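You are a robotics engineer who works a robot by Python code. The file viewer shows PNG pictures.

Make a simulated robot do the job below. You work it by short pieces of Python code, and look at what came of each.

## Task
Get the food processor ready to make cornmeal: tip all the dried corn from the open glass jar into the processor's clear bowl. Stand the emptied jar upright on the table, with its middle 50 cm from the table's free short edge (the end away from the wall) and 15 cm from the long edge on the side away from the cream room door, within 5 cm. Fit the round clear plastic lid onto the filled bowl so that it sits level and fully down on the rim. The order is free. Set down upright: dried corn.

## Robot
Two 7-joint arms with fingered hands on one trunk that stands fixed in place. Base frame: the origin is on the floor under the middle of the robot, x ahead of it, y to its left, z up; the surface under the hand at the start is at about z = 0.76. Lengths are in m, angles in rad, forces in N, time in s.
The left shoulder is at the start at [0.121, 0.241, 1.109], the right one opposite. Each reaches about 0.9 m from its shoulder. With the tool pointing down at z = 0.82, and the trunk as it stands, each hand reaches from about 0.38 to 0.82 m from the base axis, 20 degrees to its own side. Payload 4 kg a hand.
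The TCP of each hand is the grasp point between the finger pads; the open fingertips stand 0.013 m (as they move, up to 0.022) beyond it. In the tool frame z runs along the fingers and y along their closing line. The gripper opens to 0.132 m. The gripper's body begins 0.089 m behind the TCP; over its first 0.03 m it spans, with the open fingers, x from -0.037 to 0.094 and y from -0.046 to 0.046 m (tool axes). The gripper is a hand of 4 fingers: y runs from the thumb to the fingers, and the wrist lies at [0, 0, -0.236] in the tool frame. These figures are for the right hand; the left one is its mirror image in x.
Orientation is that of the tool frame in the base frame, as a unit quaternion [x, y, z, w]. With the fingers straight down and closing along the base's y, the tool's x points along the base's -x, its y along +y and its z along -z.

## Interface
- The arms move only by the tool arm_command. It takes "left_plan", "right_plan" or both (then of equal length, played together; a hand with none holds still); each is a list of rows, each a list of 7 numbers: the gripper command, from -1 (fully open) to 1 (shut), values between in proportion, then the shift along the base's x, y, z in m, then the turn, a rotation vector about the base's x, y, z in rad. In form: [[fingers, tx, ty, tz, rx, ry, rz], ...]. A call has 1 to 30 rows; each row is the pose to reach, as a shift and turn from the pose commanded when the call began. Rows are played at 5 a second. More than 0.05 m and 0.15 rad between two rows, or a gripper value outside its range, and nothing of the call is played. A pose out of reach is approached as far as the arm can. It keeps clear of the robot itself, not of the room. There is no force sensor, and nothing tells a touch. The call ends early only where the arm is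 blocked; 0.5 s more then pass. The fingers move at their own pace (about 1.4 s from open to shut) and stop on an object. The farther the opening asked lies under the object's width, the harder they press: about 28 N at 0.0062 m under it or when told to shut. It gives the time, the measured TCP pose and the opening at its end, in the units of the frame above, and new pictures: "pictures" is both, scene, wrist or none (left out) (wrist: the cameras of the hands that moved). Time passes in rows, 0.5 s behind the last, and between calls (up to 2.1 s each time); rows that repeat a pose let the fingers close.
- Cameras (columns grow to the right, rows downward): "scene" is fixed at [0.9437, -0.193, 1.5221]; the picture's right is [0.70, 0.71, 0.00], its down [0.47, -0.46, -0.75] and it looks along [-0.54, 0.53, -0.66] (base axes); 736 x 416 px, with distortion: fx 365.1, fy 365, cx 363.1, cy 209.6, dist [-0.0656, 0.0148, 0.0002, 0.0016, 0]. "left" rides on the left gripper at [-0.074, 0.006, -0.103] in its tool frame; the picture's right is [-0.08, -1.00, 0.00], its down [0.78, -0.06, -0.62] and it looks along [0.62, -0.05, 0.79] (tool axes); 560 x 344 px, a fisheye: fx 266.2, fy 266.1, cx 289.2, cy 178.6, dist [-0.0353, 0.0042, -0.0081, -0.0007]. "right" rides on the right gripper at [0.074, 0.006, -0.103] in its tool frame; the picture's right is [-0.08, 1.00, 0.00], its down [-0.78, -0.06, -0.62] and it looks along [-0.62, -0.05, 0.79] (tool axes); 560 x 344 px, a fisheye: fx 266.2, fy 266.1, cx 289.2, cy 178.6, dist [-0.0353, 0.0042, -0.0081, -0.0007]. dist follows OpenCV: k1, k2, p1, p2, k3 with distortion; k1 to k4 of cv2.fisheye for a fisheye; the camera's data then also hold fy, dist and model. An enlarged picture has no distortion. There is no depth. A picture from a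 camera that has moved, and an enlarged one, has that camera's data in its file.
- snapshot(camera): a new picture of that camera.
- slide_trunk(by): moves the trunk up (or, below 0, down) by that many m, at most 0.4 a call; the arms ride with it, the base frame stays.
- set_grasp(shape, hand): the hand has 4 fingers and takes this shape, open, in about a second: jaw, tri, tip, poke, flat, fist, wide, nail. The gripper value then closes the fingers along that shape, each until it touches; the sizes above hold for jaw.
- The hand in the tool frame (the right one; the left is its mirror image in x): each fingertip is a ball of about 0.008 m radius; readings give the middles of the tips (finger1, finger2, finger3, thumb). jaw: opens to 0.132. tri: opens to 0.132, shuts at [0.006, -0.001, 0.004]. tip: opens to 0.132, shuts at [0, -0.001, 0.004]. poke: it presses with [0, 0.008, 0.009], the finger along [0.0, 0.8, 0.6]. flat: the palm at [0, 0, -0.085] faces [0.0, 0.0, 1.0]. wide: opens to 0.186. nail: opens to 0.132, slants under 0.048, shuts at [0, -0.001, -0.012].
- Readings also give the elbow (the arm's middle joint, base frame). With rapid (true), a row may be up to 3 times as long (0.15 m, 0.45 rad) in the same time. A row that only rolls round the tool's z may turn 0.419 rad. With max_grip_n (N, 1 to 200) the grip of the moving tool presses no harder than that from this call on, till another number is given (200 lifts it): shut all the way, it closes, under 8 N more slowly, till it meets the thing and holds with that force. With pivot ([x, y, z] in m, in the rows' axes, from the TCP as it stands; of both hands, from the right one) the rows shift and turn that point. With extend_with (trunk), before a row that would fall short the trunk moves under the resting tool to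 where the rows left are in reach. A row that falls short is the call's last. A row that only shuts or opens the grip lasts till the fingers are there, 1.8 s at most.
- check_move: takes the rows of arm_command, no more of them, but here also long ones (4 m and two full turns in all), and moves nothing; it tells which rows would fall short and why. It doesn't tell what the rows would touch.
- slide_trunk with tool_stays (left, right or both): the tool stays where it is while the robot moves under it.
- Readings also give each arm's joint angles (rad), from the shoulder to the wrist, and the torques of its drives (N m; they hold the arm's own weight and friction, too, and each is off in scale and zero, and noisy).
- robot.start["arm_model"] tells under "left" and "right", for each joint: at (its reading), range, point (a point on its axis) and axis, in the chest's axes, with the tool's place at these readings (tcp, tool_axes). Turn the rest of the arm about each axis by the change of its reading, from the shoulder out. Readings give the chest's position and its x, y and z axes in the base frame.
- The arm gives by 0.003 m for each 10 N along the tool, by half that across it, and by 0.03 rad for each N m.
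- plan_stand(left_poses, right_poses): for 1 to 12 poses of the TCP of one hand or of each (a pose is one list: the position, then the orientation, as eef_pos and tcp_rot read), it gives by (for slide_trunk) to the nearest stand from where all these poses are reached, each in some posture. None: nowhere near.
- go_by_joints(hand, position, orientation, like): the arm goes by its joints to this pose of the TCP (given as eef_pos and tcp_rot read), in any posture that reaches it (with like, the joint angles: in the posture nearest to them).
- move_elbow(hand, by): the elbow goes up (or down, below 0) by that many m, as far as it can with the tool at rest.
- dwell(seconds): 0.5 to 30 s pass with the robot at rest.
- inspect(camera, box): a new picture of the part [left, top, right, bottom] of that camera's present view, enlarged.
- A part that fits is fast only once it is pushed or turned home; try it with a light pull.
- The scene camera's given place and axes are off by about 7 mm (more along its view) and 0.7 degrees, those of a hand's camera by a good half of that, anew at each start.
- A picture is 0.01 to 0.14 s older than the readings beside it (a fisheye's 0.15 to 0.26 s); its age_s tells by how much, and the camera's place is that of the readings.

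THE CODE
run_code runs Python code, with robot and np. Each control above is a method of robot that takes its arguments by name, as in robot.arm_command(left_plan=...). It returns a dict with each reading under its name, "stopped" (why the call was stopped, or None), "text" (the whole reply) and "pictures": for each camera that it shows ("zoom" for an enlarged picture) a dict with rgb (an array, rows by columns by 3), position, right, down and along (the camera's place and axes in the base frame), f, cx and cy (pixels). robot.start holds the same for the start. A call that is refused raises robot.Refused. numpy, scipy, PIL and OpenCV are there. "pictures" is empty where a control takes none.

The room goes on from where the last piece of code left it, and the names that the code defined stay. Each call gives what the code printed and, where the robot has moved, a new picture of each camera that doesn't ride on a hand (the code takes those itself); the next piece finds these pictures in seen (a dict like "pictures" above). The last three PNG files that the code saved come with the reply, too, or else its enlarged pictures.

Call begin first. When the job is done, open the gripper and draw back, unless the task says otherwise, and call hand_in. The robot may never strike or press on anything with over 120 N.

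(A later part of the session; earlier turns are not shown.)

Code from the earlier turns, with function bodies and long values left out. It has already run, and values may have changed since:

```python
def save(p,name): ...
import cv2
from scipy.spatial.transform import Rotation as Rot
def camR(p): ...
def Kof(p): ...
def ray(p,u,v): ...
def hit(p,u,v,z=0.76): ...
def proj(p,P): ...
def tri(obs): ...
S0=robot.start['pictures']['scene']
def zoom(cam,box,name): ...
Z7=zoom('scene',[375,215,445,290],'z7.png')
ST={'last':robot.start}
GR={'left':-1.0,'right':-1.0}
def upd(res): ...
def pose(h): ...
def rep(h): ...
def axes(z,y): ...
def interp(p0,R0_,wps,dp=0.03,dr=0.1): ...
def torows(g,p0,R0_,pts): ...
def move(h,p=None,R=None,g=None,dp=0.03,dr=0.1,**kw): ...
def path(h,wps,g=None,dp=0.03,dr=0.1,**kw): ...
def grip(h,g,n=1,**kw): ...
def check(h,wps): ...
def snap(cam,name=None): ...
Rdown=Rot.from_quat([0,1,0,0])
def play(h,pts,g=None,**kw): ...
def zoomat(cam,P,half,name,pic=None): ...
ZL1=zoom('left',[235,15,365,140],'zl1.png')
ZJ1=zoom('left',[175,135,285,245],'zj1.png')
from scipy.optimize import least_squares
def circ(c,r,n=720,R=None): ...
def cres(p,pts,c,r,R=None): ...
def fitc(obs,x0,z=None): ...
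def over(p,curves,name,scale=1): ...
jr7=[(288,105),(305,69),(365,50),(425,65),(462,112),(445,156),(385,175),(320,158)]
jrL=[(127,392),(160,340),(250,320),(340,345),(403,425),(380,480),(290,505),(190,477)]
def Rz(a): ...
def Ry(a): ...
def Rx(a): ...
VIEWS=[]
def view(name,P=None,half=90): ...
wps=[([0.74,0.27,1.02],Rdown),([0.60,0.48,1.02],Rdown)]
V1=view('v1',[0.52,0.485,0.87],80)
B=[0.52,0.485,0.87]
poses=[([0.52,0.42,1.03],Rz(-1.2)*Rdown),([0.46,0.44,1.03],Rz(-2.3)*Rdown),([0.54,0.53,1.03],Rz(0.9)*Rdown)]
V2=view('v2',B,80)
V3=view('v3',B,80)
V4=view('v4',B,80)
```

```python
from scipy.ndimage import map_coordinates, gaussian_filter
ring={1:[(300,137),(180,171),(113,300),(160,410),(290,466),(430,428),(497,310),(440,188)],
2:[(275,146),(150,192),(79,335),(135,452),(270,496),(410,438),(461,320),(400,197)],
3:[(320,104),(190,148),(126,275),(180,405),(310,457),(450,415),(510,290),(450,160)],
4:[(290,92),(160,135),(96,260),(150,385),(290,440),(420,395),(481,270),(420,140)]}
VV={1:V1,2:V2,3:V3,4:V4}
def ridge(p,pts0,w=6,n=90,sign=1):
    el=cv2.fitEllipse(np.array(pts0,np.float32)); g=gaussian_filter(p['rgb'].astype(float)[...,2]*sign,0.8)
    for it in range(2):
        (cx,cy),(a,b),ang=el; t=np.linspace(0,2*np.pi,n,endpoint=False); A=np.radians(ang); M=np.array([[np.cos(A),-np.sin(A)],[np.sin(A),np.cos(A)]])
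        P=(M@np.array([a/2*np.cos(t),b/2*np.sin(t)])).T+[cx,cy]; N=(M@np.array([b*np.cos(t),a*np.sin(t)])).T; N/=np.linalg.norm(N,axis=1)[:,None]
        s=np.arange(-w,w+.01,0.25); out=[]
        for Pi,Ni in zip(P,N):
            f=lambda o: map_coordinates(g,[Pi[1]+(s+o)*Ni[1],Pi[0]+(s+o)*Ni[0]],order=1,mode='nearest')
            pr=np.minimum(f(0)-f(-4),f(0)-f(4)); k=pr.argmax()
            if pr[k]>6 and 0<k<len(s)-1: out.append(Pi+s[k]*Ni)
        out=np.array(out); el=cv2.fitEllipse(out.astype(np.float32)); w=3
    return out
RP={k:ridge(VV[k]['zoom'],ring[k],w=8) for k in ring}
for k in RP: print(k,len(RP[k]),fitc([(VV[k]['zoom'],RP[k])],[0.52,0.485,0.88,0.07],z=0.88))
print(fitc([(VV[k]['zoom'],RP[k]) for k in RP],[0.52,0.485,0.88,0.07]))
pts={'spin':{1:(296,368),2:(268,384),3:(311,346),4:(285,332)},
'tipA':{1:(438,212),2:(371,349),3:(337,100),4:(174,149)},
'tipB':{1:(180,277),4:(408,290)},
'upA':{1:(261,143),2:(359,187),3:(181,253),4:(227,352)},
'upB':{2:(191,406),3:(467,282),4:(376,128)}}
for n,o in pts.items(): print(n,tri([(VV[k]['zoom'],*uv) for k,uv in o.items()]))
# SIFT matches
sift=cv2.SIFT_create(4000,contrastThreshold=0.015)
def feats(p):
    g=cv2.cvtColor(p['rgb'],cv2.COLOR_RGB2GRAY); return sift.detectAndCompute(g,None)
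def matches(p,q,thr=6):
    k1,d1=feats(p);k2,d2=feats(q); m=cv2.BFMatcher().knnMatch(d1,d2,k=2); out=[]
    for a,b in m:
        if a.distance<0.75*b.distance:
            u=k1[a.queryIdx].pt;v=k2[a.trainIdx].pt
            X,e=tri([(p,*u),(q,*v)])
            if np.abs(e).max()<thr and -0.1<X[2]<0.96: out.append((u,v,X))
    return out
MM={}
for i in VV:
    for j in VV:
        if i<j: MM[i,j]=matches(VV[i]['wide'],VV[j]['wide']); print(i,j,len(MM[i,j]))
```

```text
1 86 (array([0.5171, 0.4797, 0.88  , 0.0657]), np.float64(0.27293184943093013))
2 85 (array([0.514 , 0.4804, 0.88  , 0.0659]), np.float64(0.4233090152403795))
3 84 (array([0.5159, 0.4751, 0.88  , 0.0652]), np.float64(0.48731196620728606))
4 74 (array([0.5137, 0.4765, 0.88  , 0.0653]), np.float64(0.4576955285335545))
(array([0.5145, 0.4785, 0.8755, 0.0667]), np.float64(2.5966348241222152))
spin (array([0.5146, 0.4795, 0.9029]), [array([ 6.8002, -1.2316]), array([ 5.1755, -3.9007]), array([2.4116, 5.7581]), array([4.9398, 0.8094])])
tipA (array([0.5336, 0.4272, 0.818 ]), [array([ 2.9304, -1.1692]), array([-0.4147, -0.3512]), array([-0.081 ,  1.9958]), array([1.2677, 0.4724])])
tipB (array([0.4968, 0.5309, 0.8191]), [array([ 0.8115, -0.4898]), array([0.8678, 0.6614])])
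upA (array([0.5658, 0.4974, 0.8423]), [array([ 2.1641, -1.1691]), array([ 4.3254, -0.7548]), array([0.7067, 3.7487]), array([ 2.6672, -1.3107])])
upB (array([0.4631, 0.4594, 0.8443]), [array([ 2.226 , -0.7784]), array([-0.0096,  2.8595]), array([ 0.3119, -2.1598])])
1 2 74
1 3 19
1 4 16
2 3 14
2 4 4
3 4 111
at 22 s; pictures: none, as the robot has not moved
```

```python
CAL={'left':np.zeros(6)}
def corr(p,x=None):
    x=CAL['left'] if x is None else x
    q=dict(p); C=camR(p); U,_,Vt=np.linalg.svd(C); C=U@Vt
    q['position']=np.array(p['position'])+C.T@x[:3]
    C2=Rot.from_rotvec(x[3:6]).as_matrix()@C
    q['right'],q['down'],q['along']=C2; return q
def rays(p,uv):
    uv=np.atleast_2d(np.array(uv,float)); n=np.c_[(uv[:,0]-p['cx'])/p['f'],(uv[:,1]-p['cy'])/p['f'],np.ones(len(uv))]
    d=n@camR(p); return d/np.linalg.norm(d,axis=1)[:,None]
def epi(p,u,q,v):
    a=rays(p,u);b=rays(q,v);t=np.array(q['position'])-np.array(p['position']);t/=np.linalg.norm(t)
    na=np.cross(t,a); nb=np.cross(t,b); s=np.einsum('ij,ij->i',na,b)
    return s/np.sqrt((na**2).sum(1)+(nb**2).sum(1))*p['f']
def f(x):
    r=[]
    for k in VV: r.append(cres(corr(VV[k]['zoom'],x),RP[k],x[6:9],x[9])*0.5)
    for n,o in pts.items(): r.append(np.ravel(tri([(corr(VV[k]['zoom'],x),*uv) for k,uv in o.items()])[1])*0.7)
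    for (i,j),m in MM.items():
        r.append(epi(corr(VV[i]['wide'],x),[a[0] for a in m],corr(VV[j]['wide'],x),[a[1] for a in m]))
    r.append(x[:3]/0.003*2); r.append(x[3:6]/0.006*2)
    return np.concatenate(r)
x0=np.r_[np.zeros(6),0.5145,0.4785,0.8755,0.0667]
def lsq(f,x0,**kw):
    s=least_squares(lambda y:f(x0+(y-1)*0.01),np.ones(len(x0)),diff_step=1e-3,loss='soft_l1',**kw); return x0+(s.x-1)*0.01,s
x,s=lsq(f,x0); print(x,np.sqrt(np.mean(f(x0)**2)),np.sqrt(np.mean(f(x)**2)))
print(np.sqrt(np.diag(np.linalg.inv(s.jac.T@s.jac)))*0.01)
CAL['left']=x[:6]
for n,o in pts.items(): print(n,tri([(corr(VV[k]['zoom']),*uv) for k,uv in o.items()]))
for k in RP: print(k,fitc([(corr(VV[k]['zoom']),RP[k])],[0.52,0.485,0.88,0.07],z=x[8]))
top={1:[(290,486),(200,462),(400,462)],2:[(270,515),(150,480),(390,480)],3:[(310,477),(200,441),(420,457)],4:[(290,460),(190,432),(390,437)]}
print('top',fitc([(corr(VV[k]['zoom']),top[k]) for k in top],[0.515,0.478,0.89,0.066]))
```

```text
[-0.0007 -0.0053  0.0097 -0.0097 -0.0078  0.0165  0.5145  0.4783  0.8622  0.0668] 1.5779838280195502 1.3777762956853428
[0.0006 0.0062 0.0076 0.0028 0.0024 0.0029 0.0001 0.0001 0.0101 0.0002]
spin (array([0.5145, 0.4792, 0.8902]), [array([ 3.9196, -0.6685]), array([ 3.3138, -2.4741]), array([1.4166, 4.3706]), array([ 2.1511, -0.3894])])
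tipA (array([0.5348, 0.4271, 0.8033]), [array([ 1.0315, -1.4005]), array([-0.8986,  0.8179]), array([-0.4589,  1.0062]), array([ 0.2083, -0.0027])])
tipB (array([0.4955, 0.5304, 0.8045]), [array([-0.101 ,  0.0438]), array([-0.086 , -0.0645])])
upA (array([0.5657, 0.4982, 0.8284]), [array([ 0.0337, -1.43  ]), array([2.9848, 0.6268]), array([0.6422, 2.7319]), array([ 1.1757, -1.3932])])
upB (array([0.4632, 0.4586, 0.83  ]), [array([ 0.937 , -0.4554]), array([-0.7731,  2.6459]), array([-0.8741, -2.6694])])
1 (array([0.5144, 0.4785, 0.8622, 0.0669]), np.float64(0.5614741292223666))
2 (array([0.5135, 0.4784, 0.8622, 0.0672]), np.float64(0.5249205349536351))
3 (array([0.5149, 0.4774, 0.8622, 0.0666]), np.float64(0.5447897833929067))
4 (array([0.5149, 0.4786, 0.8622, 0.0666]), np.float64(0.5599944115729216))
top (array([0.5143, 0.4779, 0.8737, 0.0681]), np.float64(1.6253967357384278))
at 22 s; pictures: none, as the robot has not moved
```

```python
move('left',[0.64,0.31,1.03],Rdown,dr=0.14); rep('left')
J=[0.587,0.32,0.84]
V5=view('v5',J,70); save(V5['raw'],'v5r.png')
def Rside(pitch=0,yaw=0): return Rz(yaw)*Ry(-(np.pi/2-pitch))*Rdown
check('left',[([0.56,0.31,0.99],Rside(0.8)),([0.49,0.31,0.95],Rside(0.3)),([0.48,0.305,0.825],Rside(0.09,0.15)),([0.595,0.32,0.82],Rside(0.09,0.15))])
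```

```text
left t 26.0 pos [0.6402 0.3094 1.0293] z [-0.002 -0.006 -1.   ] y [-0.01    0.9999 -0.006 ] w 0.132 stop None
   q [2.663, -0.272, -0.613, 1.382, 0.621, -1.265, 1.035] elbow [0.3657, 0.1656, 1.3407] tq [16.28, 0.58, -3.79, -5.46, 0.02, -0.05, -0.05]
left hand would fall short: row 2, 3, 4 (row 2: joint 4 at its end (1 is at the shoulder); short by 0.069 m and 0.419 rad; another posture of the arm reaches the last pose; with extend_with the robot looks for a place from which the rows are in reach)
left fingertips at the last pose, as now bent (base frame): [[0.589, 0.395, 0.844], [0.587, 0.394, 0.821], [0.586, 0.394, 0.798], [0.61, 0.246, 0.82]]
at 26 s; pictures: scene, v5.png, v5r.png
```

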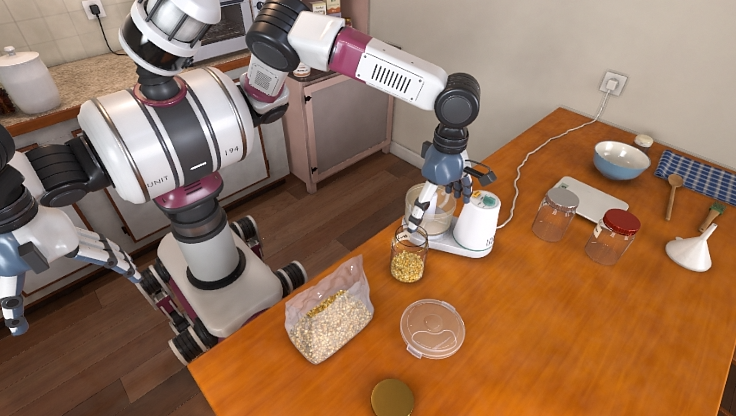

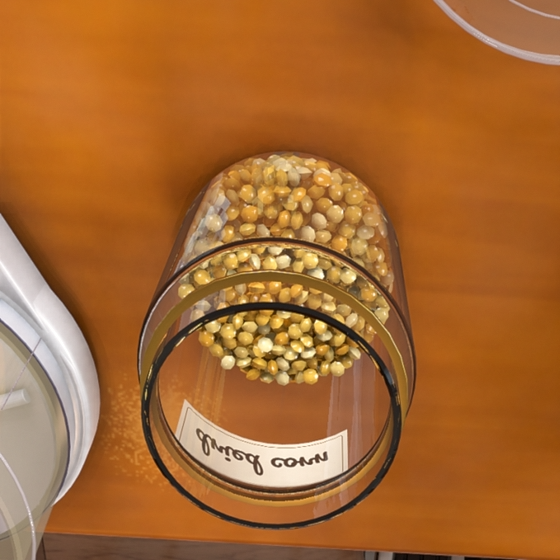

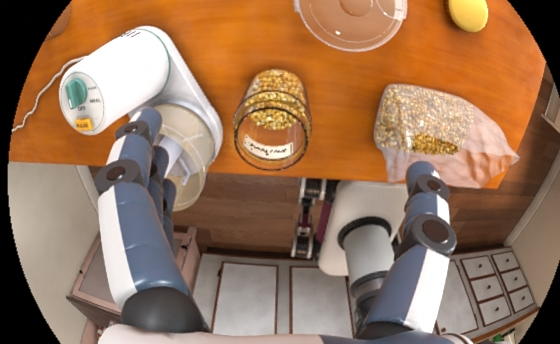

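```python
jr5=[(270,306),(185,332),(145,410),(180,492),(275,526),(362,492),(397,415),(355,334)]
JR5=ridge(V5['zoom'],jr5,w=5,sign=-1); JR1=ridge(ZJ1,jrL,w=6,sign=-1); JR7=ridge(Z7,jr7,w=5,sign=-1)
print('rim',fitc([(V5['zoom'],JR5),(ZJ1,JR1)],[0.587,0.32,0.9,0.037]), fitc([(corr(V5['zoom']),JR5),(corr(ZJ1),JR1)],[0.587,0.32,0.9,0.037]))
for zz in (0.88,0.89,0.9): print(fitc([(V5['zoom'],JR5)],[0.587,0.32,0.9,0.037],z=zz),fitc([(Z7,JR7)],[0.587,0.32,0.9,0.037],z=zz))
print('base',fitc([(V5['zoom'],[(280,151),(230,165),(335,165),(365,190),(200,195)])],[0.587,0.32,0.765,0.04],z=0.765))
print('shoulder',[fitc([(V5['zoom'],[(275,239),(190,265),(140,350),(360,268),(413,365)])],[0.587,0.32,0.865,0.04],z=zz)[0] for zz in (0.86,0.87)])
p=V5['raw']
for uv in [(378,100),(374,140),(388,88),(465,90)]: print('bag',hit(p,*uv,0.77),hit(p,*uv,0.80))
print('bag top',tri([(p,383,181),(S0,361,256)]))
for uv in [(100,165),(240,175),(400,182)]: print('edge',hit(p,*uv))
AM=robot.start['arm_model']
def chest():
    r=ST['last']; A=np.array(r['chest axes']).T; U,_,Vt=np.linalg.svd(A); return np.array(r['chest position']),U@Vt
def fk(h,q,ch=None,allp=False):
    m=AM[h]; cp,cR=ch or chest(); R=np.eye(3); t=np.zeros(3); P=[]
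    for i in range(7):
        a=np.array(m['axis'][i]);a/=np.linalg.norm(a); pt=np.array(m['point'][i]); P.append(cp+cR@(R@pt+t))
        Ri=Rot.from_rotvec(a*(q[i]-m['at'][i])).as_matrix(); t=R@(pt-Ri@pt)+t; R=R@Ri
    p=cp+cR@(R@np.array(m['tcp'])+t); Ro=Rot.from_matrix(cR@R@np.array(m['tool_axes']).T)
    return (p,Ro,np.array(P)) if allp else (p,Ro)
q=ST['last']['left_joint angles']; a=fk('left',q,allp=True); print(a[0],a[1].as_quat(),a[2])
def ik(h,p,R,q0,ch=None,w=0.002):
    lo,hi=np.array(AM[h]['range']).T; q0=np.clip(q0,lo+0.021,hi-0.021)
    def f(q):
        a,b=fk(h,q,ch); return np.r_[a-p,0.3*(b*R.inv()).as_rotvec(),w*(q-q0)]
    s=least_squares(f,q0,bounds=(lo+0.02,hi-0.02)); return s.x,np.linalg.norm(s.fun[:6])
rng=np.random.default_rng(0); lo,hi=np.array(AM['left']['range']).T
for p,R in [([0.48,0.305,0.825],Rside(0.09,0.15)),([0.595,0.32,0.82],Rside(0.09,0.15))]:
    print(p)
    for k in range(14):
        q,e=ik('left',np.array(p),R,lo+(hi-lo)*rng.random(7),w=0.0005)
        if e<0.002: print(q.round(2),fk('left',q,allp=True)[2][3])
```

```text
rim (array([0.5717, 0.323 , 0.8879, 0.0381]), np.float64(1.7353569537867761)) (array([0.5706, 0.3214, 0.874 , 0.0382]), np.float64(3.7311495816093108))
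(array([0.5673, 0.3236, 0.88  , 0.0394]), np.float64(1.6287598252510602)) (array([0.5736, 0.3386, 0.88  , 0.0391]), np.float64(0.5900199941038549))
(array([0.5731, 0.3233, 0.89  , 0.0378]), np.float64(1.6287598474039953)) (array([0.5794, 0.3303, 0.89  , 0.0385]), np.float64(0.5900200004052922))
(array([0.579 , 0.3231, 0.9   , 0.0363]), np.float64(1.6287598644297459)) (array([0.5851, 0.322 , 0.9   , 0.0379]), np.float64(0.5900199940512939))
base (array([0.5783, 0.3241, 0.765 , 0.0414]), np.float64(0.2611865316189248))
shoulder [array([0.5747, 0.3233, 0.86  , 0.0445]), array([0.5799, 0.323 , 0.87  , 0.0429])]
bag [0.5912 0.172  0.77  ] [0.6015 0.184  0.8   ]
bag [0.5219 0.1614 0.77  ] [0.5379 0.1743 0.8   ]
bag [0.613  0.1606 0.77  ] [0.6214 0.1736 0.8   ]
bag [0.6412 0.0176 0.77  ] [0.6473 0.0425 0.8   ]
bag top (array([0.5432, 0.1915, 0.8996]), [array([ 0.4971, -3.3097]), array([-0.863 , -1.4672])])
edge [0.4266 0.6899 0.76  ]
edge [0.4242 0.3787 0.76  ]
edge [0.4327 0.0775 0.76  ]
[0.6392 0.31   1.03  ] [-0.005   1.     -0.0016 -0.0015] [[0.1194 0.1698 1.1113]
 [0.1194 0.2408 1.1113]
 [0.187  0.2131 1.1838]
 [0.3663 0.1655 1.3394]
 [0.4645 0.2043 1.3321]
 [0.6398 0.3108 1.2664]
 [0.6398 0.3106 1.2113]]
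[0.48, 0.305, 0.825]
[ 0.82  1.22  1.47  2.4  -1.    1.55  0.36] [0.1931 0.5519 0.983 ]
[ 1.16  1.18  1.08  2.4  -0.96  1.67  0.44] [0.2326 0.5471 1.0015]
[-0.12  1.    2.55  2.4  -1.09  1.13  0.12] [0.0662 0.5213 0.9184]
[ 1.23  1.16  1.    2.4   2.19 -1.69 -2.68] [0.2412 0.5453 1.0056]
[ 2.78  2.55 -0.2   2.4  -1.06  0.71 -0.16] [-0.028   0.4284  0.8628]
[ 2.87  2.31 -0.38  2.4  -1.1   0.94  0.  ] [0.0186 0.4864 0.8916]
[ 0.92  1.21  1.35  2.4  -0.99  1.58  0.38] [0.204  0.5513 0.9882]
[0.595, 0.32, 0.82]
[ 1.7   0.98  0.73  2.16  2.52 -1.57 -2.45] [0.3224 0.5141 1.0584]
[ 0.42  1.03  2.27  2.16  2.32 -1.1  -2.98] [0.1679 0.5239 0.921 ]
[ 1.91 -0.38 -0.41  2.16  0.42  1.76  2.18] [0.4435 0.1244 1.1037]
[ 0.68  1.11  1.95  2.16  2.34 -1.21 -2.87] [0.2009 0.5355 0.9526]
[ 0.42  1.03  2.27  2.16 -0.83  1.1   0.16] [0.1678 0.5237 0.9207]
[ 0.98  1.14  1.6   2.16 -0.77  1.31  0.38] [0.2323 0.5392 0.9813]
[ 0.7   1.11  1.93  2.16 -0.8   1.22  0.28] [0.2028 0.5359 0.9542]
[ 1.72  0.96  0.69  2.16 -0.61  1.59  0.71] [0.3281 0.5106 1.0628]
at 26 s; pictures: none, as the robot has not moved
```

```python
BC=np.array([0.5145,0.4783]); RIMZ=0.888
JC=np.array([0.578,0.323]); JH=0.137; JRM=0.037
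PIT=0.07; YAW=0.12; GZ=0.822
Rg=Rside(PIT,YAW); zt=Rg.as_matrix()[:,2]
Pg=np.r_[JC,GZ]+0.008*np.r_[zt[:2],0]
mouth_t=Rg.inv().apply(np.r_[JC,0.76+JH]-Pg); axis_t=Rg.inv().apply([0,0,1.])
def pourpose(tilt,lip,side=+1,yaw=0.0):
    # side=+1: mouth tips toward hand's left (+y), -1: toward -y
    R=Rz(yaw)*Rx(-side*tilt)*Rside(PIT,0)
    lip_t=mouth_t+np.array([0,side*JRM,0])
    return np.array(lip)-R.apply(lip_t),R
qg,e=ik('left',Pg,Rg,np.array([0.98,1.14,1.6,2.16,-0.77,1.31,0.38]));print(qg,e)
for side in (1,-1):
  for yaw in (0,0.35):
    q=qg; print('side',side,'yaw',yaw)
    d=Rz(yaw).apply([0,side,0])
    for t in (0,30,60,90,110,130,150,170):
        lip=np.r_[BC-0.042*d[:2],0.905+max(0,100-t)/100*0.14]
        p,R=pourpose(np.radians(t),lip,side,yaw); q,e=ik('left',p,R,q)
        print(t,p.round(3),q.round(2),round(e,4),fk('left',q,allp=True)[2][3].round(2))
```

```text
[ 0.9654  1.1727  1.5857  2.1706 -0.8302  1.2864  0.4188] 2.435660014489014e-06
side 1 yaw 0
0 [0.522 0.399 0.97 ] [ 1.04  1.81  1.71  2.49 -0.82  0.89  0.63] 0.0061 [0.09 0.58 1.15]
30 [0.522 0.367 0.957] [ 1.03  1.71  1.66  2.49 -0.87  0.95  1.11] 0.0109 [0.11 0.58 1.13]
60 [0.522 0.353 0.956] [ 1.03  1.68  1.64  2.49 -0.92  0.97  1.63] 0.0109 [0.12 0.59 1.12]
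90 [0.522 0.361 0.956] [ 1.05  1.7   1.61  2.49 -0.97  0.98  2.19] 0.0024 [0.11 0.59 1.12]
110 [0.522 0.378 0.965] [ 1.08  1.74  1.59  2.48 -1.01  0.96  2.6 ] 0.0 [0.1  0.58 1.13]
130 [0.522 0.403 0.982] [ 1.42  1.82  1.34  2.46 -1.02  0.84  2.98] 0.0001 [0.07 0.58 1.13]
150 [0.522 0.431 0.988] [ 2.33  2.11  0.72  2.41 -0.84  0.43  2.98] 0.0001 [-0.01  0.55  1.02]
170 [0.522 0.46  0.985] [ 2.52  2.27  0.68  2.35 -0.56  0.24  2.98] 0.0 [-0.03  0.52  0.96]
side 1 yaw 0.35
0 [0.549 0.407 0.97 ] [ 1.12  1.49  1.75  2.49 -0.46  1.41  0.27] 0.0112 [0.17 0.58 1.08]
30 [0.56  0.376 0.957] [ 1.07  1.39  1.78  2.49 -0.5   1.46  0.74] 0.0033 [0.19 0.57 1.05]
60 [0.565 0.363 0.956] [ 1.01  1.35  1.83  2.49 -0.54  1.46  1.24] 0.0 [0.2  0.57 1.04]
90 [0.562 0.371 0.956] [ 0.95  1.38  1.86  2.48 -0.61  1.43  1.8 ] 0.0 [0.18 0.57 1.04]
110 [0.556 0.387 0.965] [ 0.93  1.45  1.88  2.49 -0.63  1.4   2.2 ] 0.0 [0.17 0.58 1.06]
130 [0.548 0.41  0.982] [ 0.92  1.54  1.89  2.49 -0.64  1.36  2.61] 0.0026 [0.15 0.58 1.08]
150 [0.538 0.436 0.988] [ 1.99  1.65  0.83  2.49 -0.67  1.29  2.98] 0.0012 [0.12 0.58 1.09]
170 [0.528 0.464 0.985] [ 2.66  2.08  0.38  2.47 -0.63  0.95  2.98] 0.0 [0.03 0.55 0.98]
side -1 yaw 0
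0 [0.522 0.557 0.97 ] [ 0.95  1.99  1.73  2.11 -1.35  0.69  1.37] 0.0001 [0.05 0.57 1.2 ]
30 [0.522 0.59  0.957] [ 0.91  1.96  1.73  2.01 -1.4   0.74  0.92] 0.0 [0.06 0.57 1.2 ]
60 [0.522 0.604 0.956] [ 0.88  1.94  1.73  1.98 -1.39  0.79  0.41] 0.0 [0.07 0.57 1.19]
90 [0.522 0.595 0.956] [ 0.85  1.93  1.74  2.   -1.35  0.85 -0.16] 0.0 [0.07 0.57 1.19]
110 [0.522 0.578 0.965] [ 0.83  1.94  1.76  2.06 -1.31  0.89 -0.57] 0.0 [0.07 0.57 1.2 ]
130 [0.522 0.554 0.982] [ 0.81  1.96  1.8   2.14 -1.27  0.91 -0.98] 0.0 [0.07 0.57 1.2 ]
150 [0.522 0.526 0.988] [ 0.78  1.96  1.84  2.21 -1.23  0.94 -1.4 ] 0.0 [0.08 0.57 1.21]
170 [0.522 0.497 0.985] [ 0.74  1.94  1.87  2.27 -1.2   0.98 -1.82] 0.0 [0.08 0.57 1.2 ]
side -1 yaw 0.35
0 [0.495 0.555 0.97 ] [ 1.06  1.97  1.64  2.37 -0.73  0.98  0.76] 0.0 [0.05 0.57 1.19]
30 [0.484 0.586 0.957] [ 0.95  1.98  1.66  2.3  -0.81  1.02  0.37] 0.0 [0.05 0.57 1.2 ]
60 [0.479 0.599 0.956] [ 0.86  1.98  1.7   2.27 -0.83  1.09 -0.09] 0.0 [0.06 0.57 1.2 ]
90 [0.482 0.591 0.956] [ 0.77  1.95  1.76  2.28 -0.83  1.17 -0.62] 0.0 [0.08 0.57 1.2 ]
110 [0.488 0.575 0.965] [ 0.72  1.94  1.83  2.32 -0.81  1.22 -1.  ] 0.0 [0.09 0.57 1.2 ]
130 [0.496 0.552 0.982] [ 0.67  1.93  1.91  2.37 -0.77  1.26 -1.41] 0.0 [0.09 0.57 1.2 ]
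150 [0.506 0.526 0.988] [ 0.63  1.89  2.    2.42 -0.75  1.3  -1.83] 0.0 [0.1  0.57 1.19]
170 [0.516 0.498 0.985] [ 0.58  1.82  2.07  2.44 -0.74  1.34 -2.26] 0.0 [0.11 0.58 1.17]
at 26 s; pictures: none, as the robot has not moved
```

```python
move('left',[0.62,0.36,1.10],Rdown)
res=upd(robot.slide_trunk(by=0.07)); print(res['text'])
pH=np.array([0.60,0.40,1.10]); RH=Rside(0.15,0.1)
qH,e=ik('left',pH,RH,qg); print(qH,e)
q0=np.array(res['left_joint angles'])
for s in np.linspace(0,1,9):
    a=fk('left',q0+(qH-q0)*s,allp=True); print(a[0],a[1].as_matrix()[:,2],a[2][3],a[2][5])
```

```text
clock: 28.4
left_eef_pos: [0.6204, 0.3596, 1.1679]
left_tcp_rot: [0.002, 1.0, 0.002, 0.002]
left_gripper_width: 0.132
left_shape: jaw
left_fingertips: [[-0.0231, 0.074, 0.0052], [0.0005, 0.0745, 0.0055], [0.0222, 0.0741, 0.0056], [0.0, -0.0759, 0.0037]]
left_joint angles: [2.522, -0.035, -0.48, 1.082, 0.337, -1.412, 1.161]
left_joint torques: [17.24, -2.5, -2.32, -5.53, 0.03, -0.02, -0.04]
left_elbow: [0.3217, 0.2423, 1.4252]
right_eef_pos: [0.4507, -0.2797, 1.1695]
right_tcp_rot: [-0.001, 1.0, 0.003, -0.003]
right_gripper_width: 0.1317
right_shape: jaw
right_fingertips: [[0.0223, 0.0741, 0.0051], [-0.0002, 0.0739, 0.0049], [-0.0229, 0.0744, 0.0053], [0.0002, -0.0745, 0.0037]]
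right_joint angles: [2.913, 0.723, 0.585, 1.892, -0.78, -1.419, -0.92]
right_joint torques: [12.74, -5.98, 5.76, -4.48, 0.09, -0.01, 0.08]
right_elbow: [0.1873, -0.4554, 1.4304]
trunk travel left (down, up): [-0.2, 0.151]
chest position: [0.057, -0.001, 1.1866]
chest axes: [[0.9949, 0.0, -0.101], [0.0, 1.0, 0.0004], [0.101, -0.0004, 0.9949]]
[ 1.2623  1.5094  1.8195  2.3044 -0.0159  0.892   0.0114] 4.51004806690616e-05
[0.6203 0.3593 1.1683] [ 0.0036  0.0036 -1.    ] [0.3239 0.2421 1.4249] [0.6194 0.3585 1.4046]
[0.6245 0.3219 1.0075] [-0.0306 -0.2269 -0.9734] [0.3561 0.2998 1.3775] [0.6317 0.3755 1.2376]
[0.6041 0.2541 0.8965] [-0.0044 -0.4418 -0.8971] [0.3704 0.3554 1.3235] [0.605  0.3585 1.1085]
[0.5861 0.1836 0.8462] [ 0.1008 -0.6115 -0.7848] [0.3658 0.4081 1.2689] [0.5622 0.3281 1.0317]
[0.5877 0.1399 0.8488] [ 0.2851 -0.6988 -0.6561] [0.3425 0.4568 1.2197] [0.5203 0.305  1.0039]
[0.6082 0.144  0.8869] [ 0.5217 -0.6688 -0.5297] [0.3027 0.5004 1.1814] [0.4849 0.302  1.0121]
[0.6306 0.2009 0.9447] [ 0.7574 -0.5054 -0.4134] [0.2498 0.5371 1.1586] [0.4516 0.3202 1.0424]
[0.6327 0.2962 1.0155] [ 0.9274 -0.229  -0.2958] [0.1888 0.5647 1.1548] [0.4135 0.3503 1.0854]
[0.6 0.4 1.1] [ 0.9838  0.0987 -0.1493] [0.1263 0.5809 1.1716] [0.3675 0.3766 1.1353]
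at 28 s; pictures: scene
```

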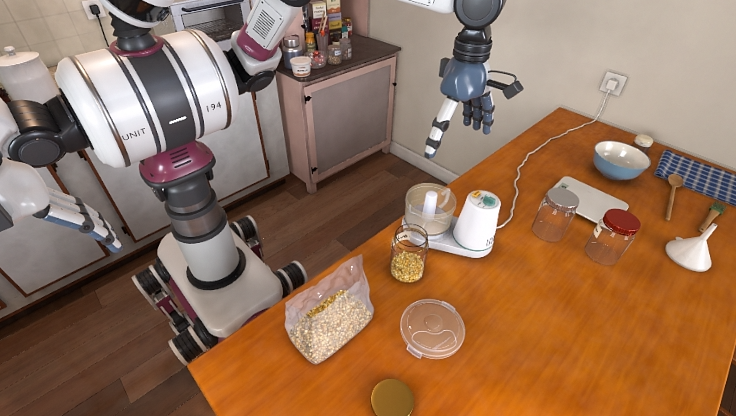

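```python
pH=np.array([0.62,0.40,1.16]); RH=Rside(0.15,0.1)
qH,e=ik('left',pH,RH,qg); print(qH,e)
try:
    res=upd(robot.go_by_joints(hand='left',position=pH.tolist(),orientation=RH.as_quat().tolist(),like=qH.tolist())); rep('left')
except robot.Refused as ex: print('refused',ex)
```

```text
[ 1.4031  1.4648  1.89    2.2533  0.2484  0.9059 -0.1934] 5.832453653926621e-05
left t 32.5 pos [0.6194 0.4001 1.1598] z [ 0.9839  0.0992 -0.1483] y [-0.1007  0.9949 -0.0024] w 0.132 stop None
   q [1.592, 1.47, 1.696, 2.257, 0.241, 0.904, -0.166] elbow [0.1431, 0.582, 1.1821] tq [8.63, 0.11, 8.27, -0.06, -0.69, -0.11, -0.08]
at 32 s; pictures: scene
```

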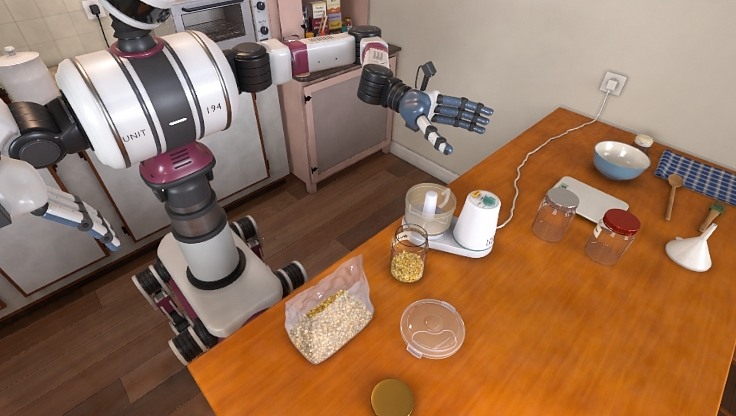

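```python
wps=[([0.50,0.46,1.05],Rside(0.07,0.0)),([0.44,0.47,0.97],Rside(0.0,0.0))]
check('left',wps)
res=path('left',wps); rep('left')
V6=view('v6',[0.5145,0.478,0.87],85); save(V6['raw'],'v6r.png')
```

```text
every row is in reach
left fingertips at the last pose, as now bent (base frame): [[0.446, 0.544, 0.993], [0.446, 0.544, 0.97], [0.446, 0.544, 0.947], [0.445, 0.394, 0.97]]
left t 35.0 pos [0.4411 0.4706 0.9708] z [ 1.     -0.      0.0028] y [-0.      1.      0.0028] w 0.132 stop None
   q [1.574, 1.908, 0.819, 2.253, -1.384, 0.815, 0.972] elbow [-0.0175, 0.5712, 1.1747] tq [-0.03, 0.2, 5.83, 3.09, -0.38, 0.74, -0.09]
at 35 s; pictures: scene, v6.png, v6r.png
```

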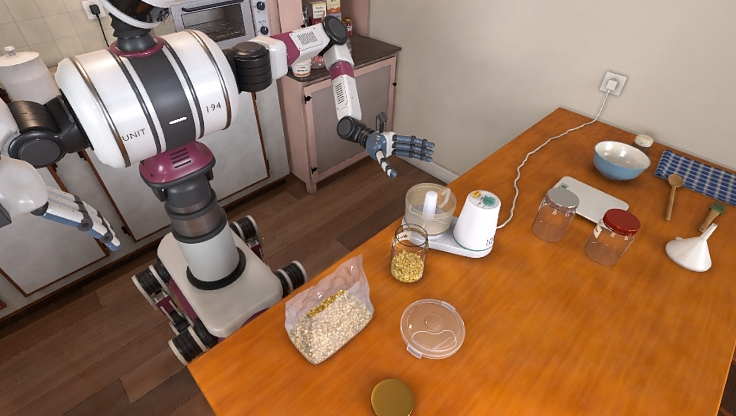

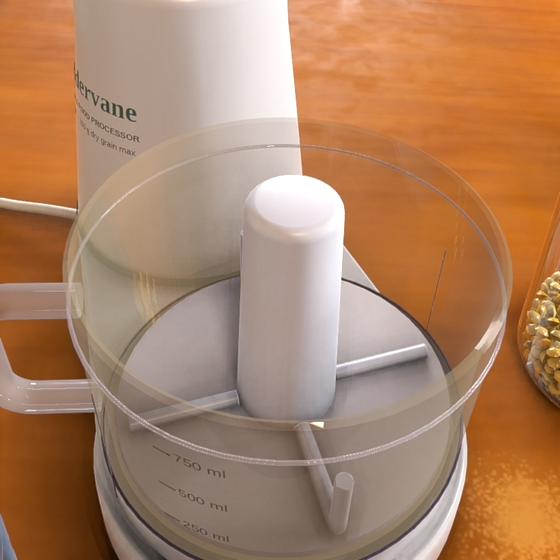

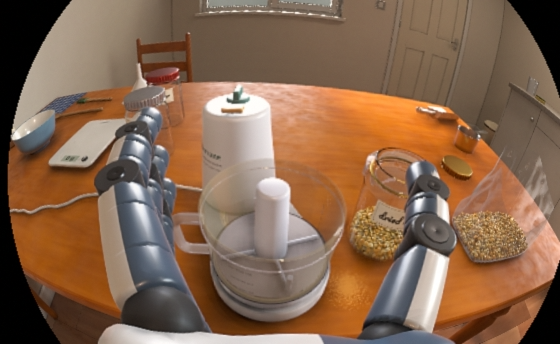

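```python
wps=[([0.46,0.31,0.97],Rside(0.07,0.12)),([0.47,0.31,0.88],Rside(0.07,0.12))]
check('left',wps)
res=path('left',wps); rep('left')
V7=view('v7',[0.578,0.323,0.835],100); save(V7['raw'],'v7r.png')
VV[6]=V6; ring[6]=[(280,146),(140,182),(73,295),(140,418),(285,463),(430,428),(505,300),(440,192)]
RP[6]=ridge(V6['zoom'],ring[6],w=8); print(len(RP[6]))
pts['spin'][6]=(294,203); pts['tipA'][6]=(425,351); pts['tipB'][6]=(132,424); pts['upB'][6]=(344,481)
top[6]=[(280,118),(150,149),(440,162),(280,423),(150,390),(420,397)]
keys=list(VV)
def f(x):
    r=[]; xx={k:x[:6]+x[12+6*i:18+6*i] for i,k in enumerate(keys)}
    for k in VV: r.append(cres(corr(VV[k]['zoom'],xx[k]),RP[k],x[6:9],x[9])*0.7); r.append(cres(corr(VV[k]['zoom'],xx[k]),top[k],[x[6],x[7],x[10]],x[11])*0.5)
    for n,o in pts.items(): r.append(np.ravel(tri([(corr(VV[k]['zoom'],xx[k]),*uv) for k,uv in o.items()])[1])*0.5)
    for (i,j),m in MM.items():
        r.append(epi(corr(VV[i]['wide'],xx[i]),[a[0] for a in m],corr(VV[j]['wide'],xx[j]),[a[1] for a in m]))
    r.append(x[:3]/0.003); r.append(x[3:6]/0.005)
    r.append((x[12:].reshape(-1,6)/np.r_[[0.0005]*3,[0.002]*3]).ravel())
    return np.concatenate(r)
x0=np.r_[np.zeros(6),0.5145,0.4785,0.8755,0.0667,0.888,0.067,np.zeros(6*len(keys))]
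x,s=lsq(f,x0,max_nfev=15); print(x[:12],np.sqrt(np.mean(f(x)**2))); print(x[12:].reshape(-1,6))
print(np.sqrt(np.diag(np.linalg.inv(s.jac.T@s.jac)))[:12]*0.01)
CAL['left']=x[:6]
for n,o in pts.items(): print(n,tri([(corr(VV[k]['zoom']),*uv) for k,uv in o.items()])[0])
```

```text
left hand would fall short: row 1 (row 1: joint 4 at its end (1 is at the shoulder); short by 0.042 m and 0.035 rad; another posture of the arm reaches the last pose; with extend_with the robot looks for a place from which the rows are in reach)
left fingertips at the last pose, as now bent (base frame): [[0.467, 0.384, 0.902], [0.466, 0.383, 0.879], [0.464, 0.383, 0.856], [0.483, 0.234, 0.879]]
STOPPED/SHORT None 0.09994693592101762 0.03799935287545443 clock: 36.4
left_eef_pos: [0.4545, 0.3517, 0.9695]
left_tcp_rot: [-0.032, 0.725, 0.029, 0.688]
left_gripper_width: 0.132
left_shape: jaw
left_fingertips: [[-0.0231, 0.074, 0.0052], [0.0005, 0.0745, 0.0055], [0.0222, 0.0741, 0.0056], [0.0, -0.0759, 0.0037]]
left_joint angles: [1.613, 1.477, 0.651, 2.513, -0.939, 1.37, 0.506]
left_joint torques: [4.16, -0.38, 4.49, 3.94, -0.98, 0.43, -0.01]
left_elb
left t 36.4 pos [0.4545 0.3517 0.9695] z [ 0.9949  0.086  -0.0524] y [-0.0862  0.9963 -0.002 ] w 0.132 stop None
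   q [1.613, 1.477, 0.651, 2.513, -0.939, 1.37, 0.506] elbow [0.1248, 0.5813, 1.1544] tq [4.16, -0.38, 4.49, 3.94, -0.98, 0.43, -0.01]
82
[ 0.002  -0.0024 -0.0021 -0.0011  0.0041  0.0011  0.5151  0.4783  0.87    0.0681  0.8844  0.0671] 1.0719133229984257
[[ 0.0002 -0.001   0.0004  0.0009 -0.0019 -0.0002]
 [ 0.0006 -0.0001  0.001  -0.0018  0.0008 -0.0106]
 [-0.0001  0.0016 -0.     -0.0009  0.0006  0.0018]
 [-0.0001  0.0001 -0.0004  0.0012 -0.0009  0.0024]
 [-0.0004 -0.0002 -0.001   0.0001  0.0019 -0.0005]]
[0.0006 0.0006 0.0035 0.0018 0.0022 0.0024 0.0005 0.0005 0.0011 0.001  0.001  0.001 ]
spin [0.5147 0.4788 0.8977]
tipA [0.5342 0.4255 0.8105]
tipB [0.4959 0.5308 0.8116]
upA [0.5672 0.4975 0.8354]
upB [0.4621 0.4586 0.8372]
at 36 s; pictures: scene, v7.png, v7r.png
```

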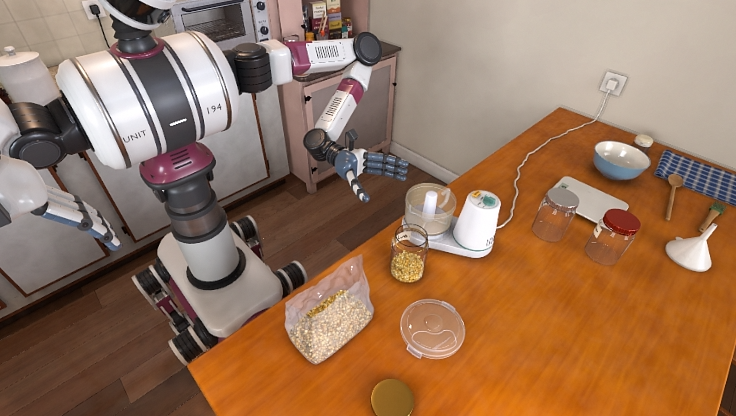

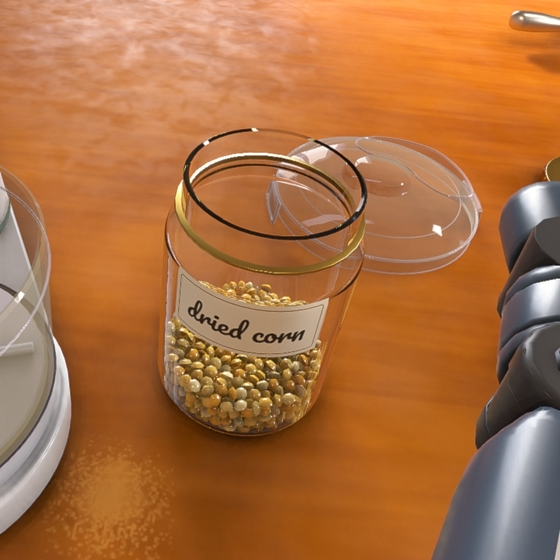

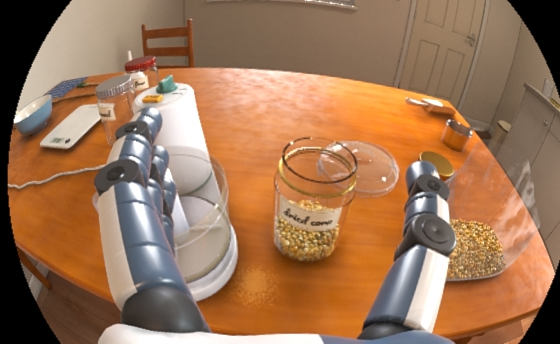

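```python
BC=x[6:8].copy(); RIMZ=x[10]
jr8=[(255,129),(200,146),(185,180),(215,215),(290,238),(345,226),(366,195),(330,148)]
JR8=ridge(V7['zoom'],jr8,w=4,sign=-1)
print('rim',fitc([(corr(V5['zoom']),JR5),(corr(ZJ1),JR1),(corr(V7['zoom']),JR8)],[0.578,0.32,0.9,0.037]))
print('base',fitc([(corr(V5['zoom']),[(280,151),(230,165),(335,165),(365,190),(200,195)]),(corr(V7['zoom']),[(245,436),(200,425),(290,425),(172,400),(315,400)])],[0.578,0.32,0.765,0.04]))
print('sh',fitc([(corr(V5['zoom']),[(275,239),(190,265),(140,350),(360,268),(413,365)]),(corr(V7['zoom']),[(166,230),(362,258),(178,262),(340,292)])],[0.578,0.32,0.865,0.04]))
def safe(h,wps,**kw):
    p0,Ra=pose(h); pts=interp(p0,Ra,wps,0.05,0.3)
    if len(pts)>30: pts=[(np.array(p,float),R) for p,R in wps]
    t=robot.check_move(**{h+'_plan':torows(GR[h],p0,Ra,pts)})['text']
    if 'every row is in reach' not in t: print('NOT MOVED',t); return None
    return path(h,wps,**kw)
check('left',[([0.49,0.35,0.96],Rside(0.07,0.1)),([0.50,0.315,0.90],Rside(0.07,0.12)),([0.49,0.311,0.83],Rside(0.07,0.12)),(Pg,Rg),(Pg+[0,0,0.2],Rg)]+[pourpose(np.radians(t),np.r_[BC+[0,0.042],0.905+max(0,100-t)/100*0.14],-1,0) for t in (0,30,60,90,120,150,170)])
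```

```text
rim (array([0.5779, 0.3227, 0.891 , 0.0377]), np.float64(3.3088526118389088))
base (array([0.5781, 0.3242, 0.7596, 0.0435]), np.float64(1.0370632551337104))
sh (array([0.5778, 0.3237, 0.859 , 0.0446]), np.float64(2.270471702695091))
every row is in reach
left fingertips at the last pose, as now bent (base frame): [[0.531, 0.421, 0.975], [0.529, 0.425, 0.998], [0.527, 0.429, 1.02], [0.528, 0.572, 0.972]]
at 36 s; pictures: scene
```

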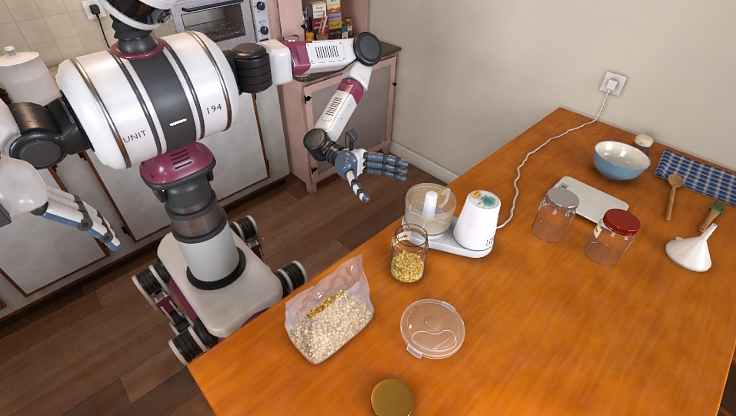

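```python
JC=np.array([0.578,0.3235]); JH=0.132; JRM=0.0375
PIT=0.07; YAW=0.22; GZ=0.822
Rg=Rside(PIT,YAW); zt=Rg.as_matrix()[:,2]; zh=np.r_[zt[:2],0]/np.linalg.norm(zt[:2])
Pg=np.r_[JC,GZ]+0.008*zh
pre=Pg-0.085*zh
print(Pg,pre)
res=safe('left',[([0.51,0.335,0.96],Rside(0.07,0.12)),([0.508,0.303,0.93],Rside(0.07,0.15)),(pre+[0,0,0.04],Rg),(pre,Rg)],g=-0.82,dp=0.02); rep('left')
V8=view('v8'); save(V8['raw'],'v8r.png')
Zs=zoom('scene',[330,170,490,310],'zs.png')
```

```text
[0.5858 0.3252 0.822 ] [0.5029 0.3067 0.822 ]
left t 39.2 pos [0.5031 0.3065 0.8207] z [ 0.9736  0.2174 -0.0699] y [-0.2181  0.9759 -0.0022] w 0.1195 stop None
   q [1.19, 0.86, 0.843, 2.03, -0.723, 1.775, 0.721] elbow [0.2779, 0.4882, 1.0553] tq [10.13, 3.75, 4.33, 3.51, -0.66, 0.59, -0.11]
at 39 s; pictures: scene, v8r.png, zs.png
```

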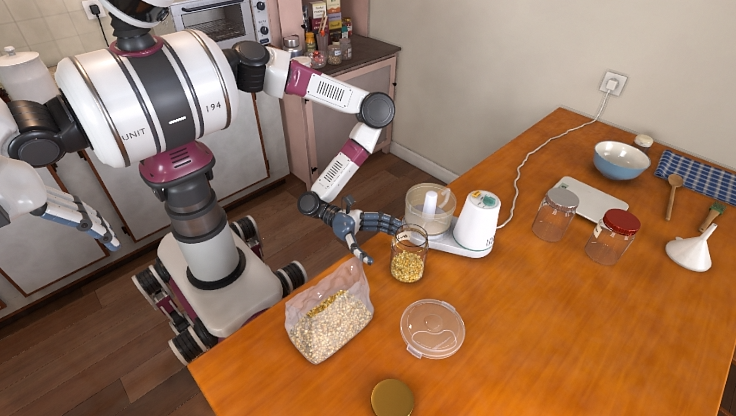

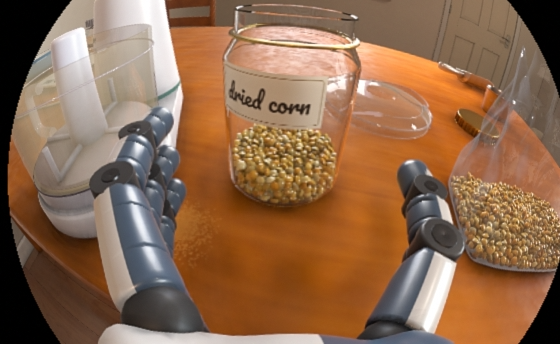

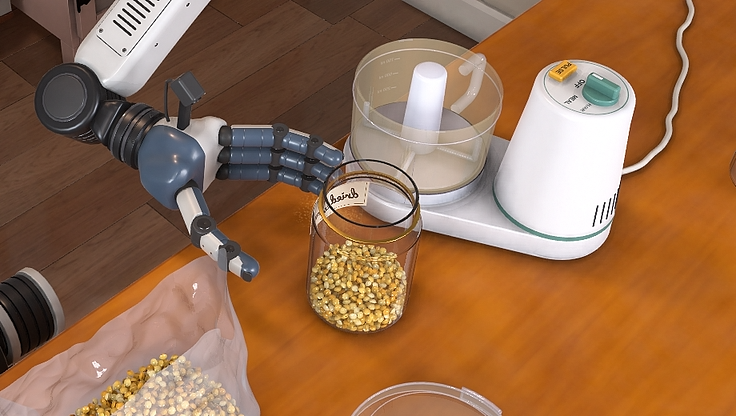

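```python
ZL3=zoom('left',[340,65,440,150],'zl3.png')
p=corr(V8['raw']); over(p,[circ(np.r_[JC,0.76],0.044,60),circ(np.r_[JC,0.86],0.044,60),circ(np.r_[JC,0.892],0.0375,60)],'o.png',2)
res=safe('left',[(Pg,Rg)],dp=0.012); rep('left')
V9=view('v9'); save(V9['raw'],'v9r.png')
```

```text
left t 41.2 pos [0.5867 0.3257 0.8216] z [ 0.9743  0.2133 -0.0726] y [-0.2139  0.9769 -0.0007] w 0.1195 stop None
   q [1.29, 0.836, 0.888, 1.848, -0.611, 1.56, 0.778] elbow [0.3, 0.4808, 1.0766] tq [12.3, 2.33, 5.41, 2.09, -0.62, 0.63, -0.05]
at 41 s; pictures: scene, zl3.png, o.png, v9r.png
```

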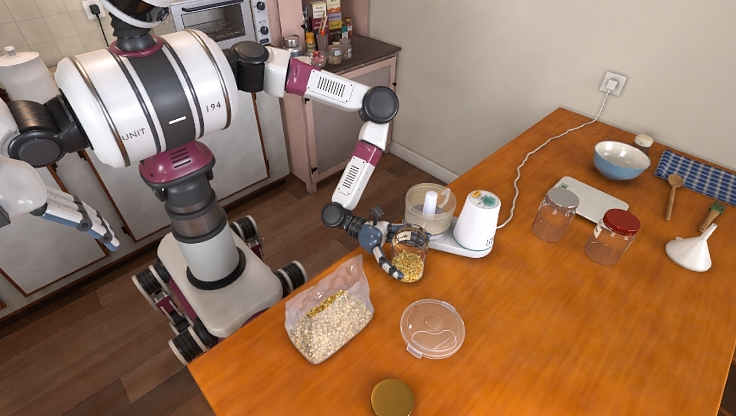

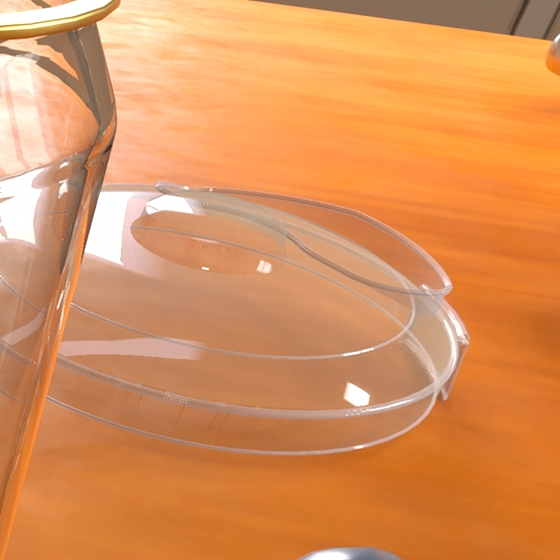

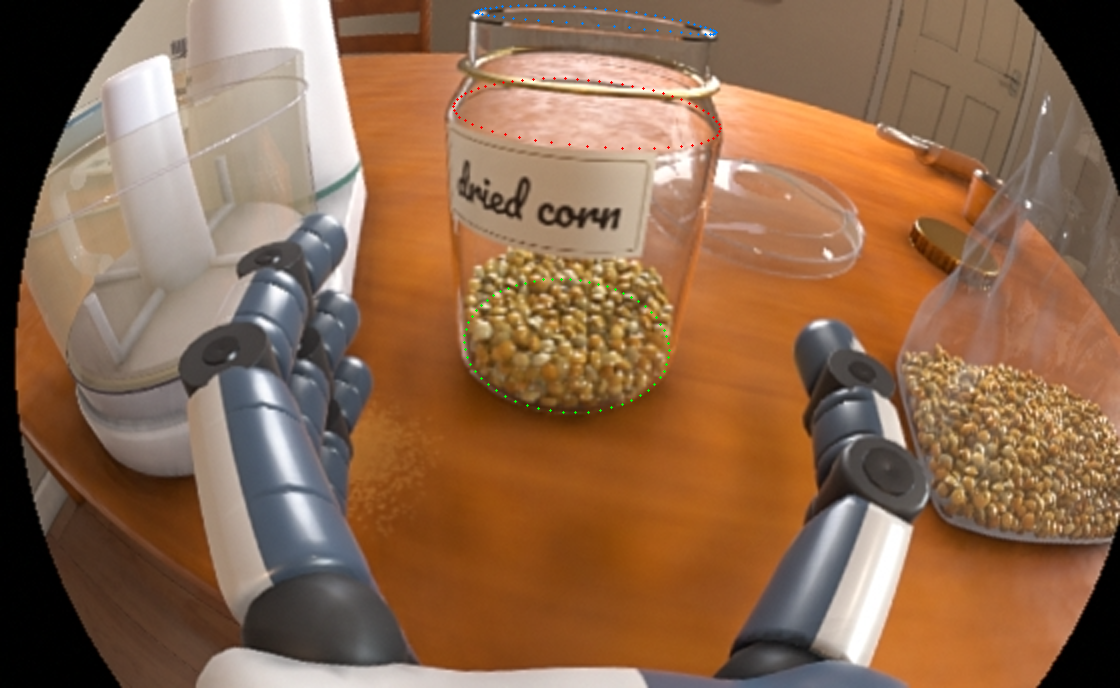

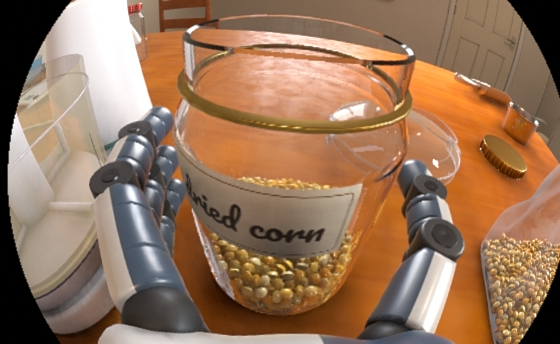

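```python
res=grip('left',-0.5); print(res['left_gripper_width'])
res=grip('left',1.0,n=3); rep('left'); print(res['left_fingertips'])
G1=snap('left','g1.png')
Zs=zoom('scene',[350,190,470,300],'zs.png')
```

```text
0.0961
left t 44.3 pos [0.5869 0.3254 0.8217] z [ 0.9737  0.216  -0.0726] y [-0.2166  0.9763 -0.0006] w 0.0813 stop None
   q [1.29, 0.836, 0.888, 1.85, -0.611, 1.559, 0.778] elbow [0.3, 0.4808, 1.0766] tq [11.4, 3.0, 4.79, 2.02, -0.55, 0.8, 0.02]
[[-0.023, 0.0496, 0.0054], [0.0003, 0.0496, 0.0048], [0.0225, 0.0495, 0.0048], [0.0004, -0.0492, 0.0045]]
at 44 s; pictures: scene, g1.png, zs.png
```

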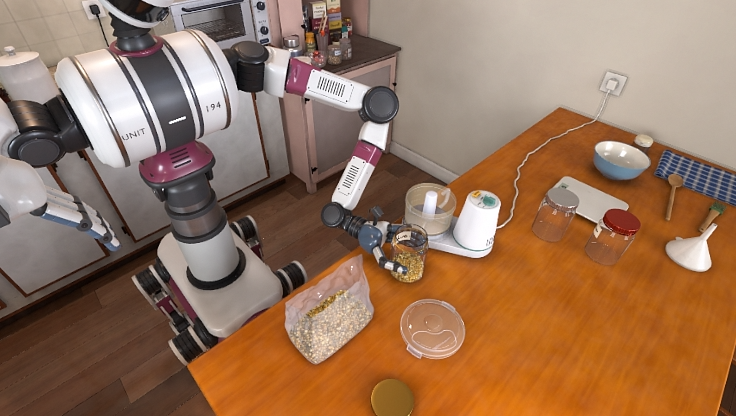

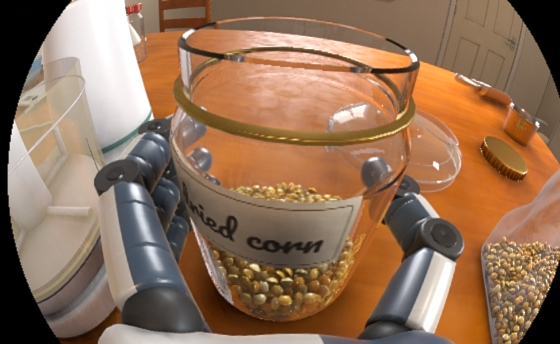

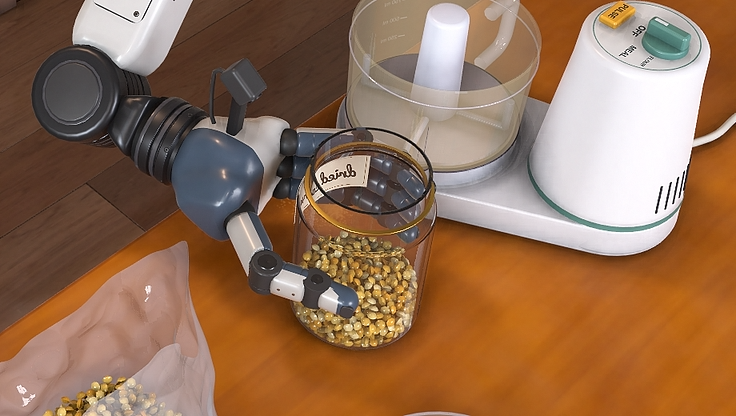

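```python
PG0,RG0=pose('left')
res=safe('left',[(PG0+[0,0,0.02],RG0)],dp=0.007); G2=snap('left','g2.png'); rep('left'); print(res['left_fingertips'])
res=safe('left',[(PG0+[0,0,0.17],RG0)],dp=0.025); rep('left'); print(res['left_fingertips'])
G3=snap('left'); ZG3=zoom('left',[150,0,440,200],'zg3.png')
```

```text
left t 45.4 pos [0.5863 0.3266 0.8435] z [ 0.9729  0.2219 -0.065 ] y [-0.2221  0.975   0.0045] w 0.074 stop None
   q [1.33, 0.876, 0.897, 1.918, -0.607, 1.562, 0.73] elbow [0.2918, 0.4911, 1.0844] tq [14.16, 2.58, 6.58, 2.4, -1.57, 1.3, -0.08]
[[-0.0228, 0.0461, 0.0045], [0.0007, 0.0473, 0.0048], [0.0222, 0.0492, 0.0049], [-0.0001, -0.0445, 0.0016]]
left t 47.2 pos [0.588  0.325  0.9907] z [ 0.9737  0.2132 -0.0799] y [-0.2141  0.9768 -0.0027] w 0.0737 stop None
   q [1.637, 1.098, 0.967, 2.276, -0.414, 1.478, 0.454] elbow [0.2556, 0.5381, 1.1603] tq [12.05, -0.86, 8.08, 1.99, -1.81, 0.88, 0.01]
[[-0.0228, 0.0461, 0.0045], [0.0007, 0.0473, 0.0048], [0.0222, 0.0492, 0.0049], [-0.0001, -0.0445, 0.0016]]
at 47 s; pictures: scene, g2.png, zg3.png
```

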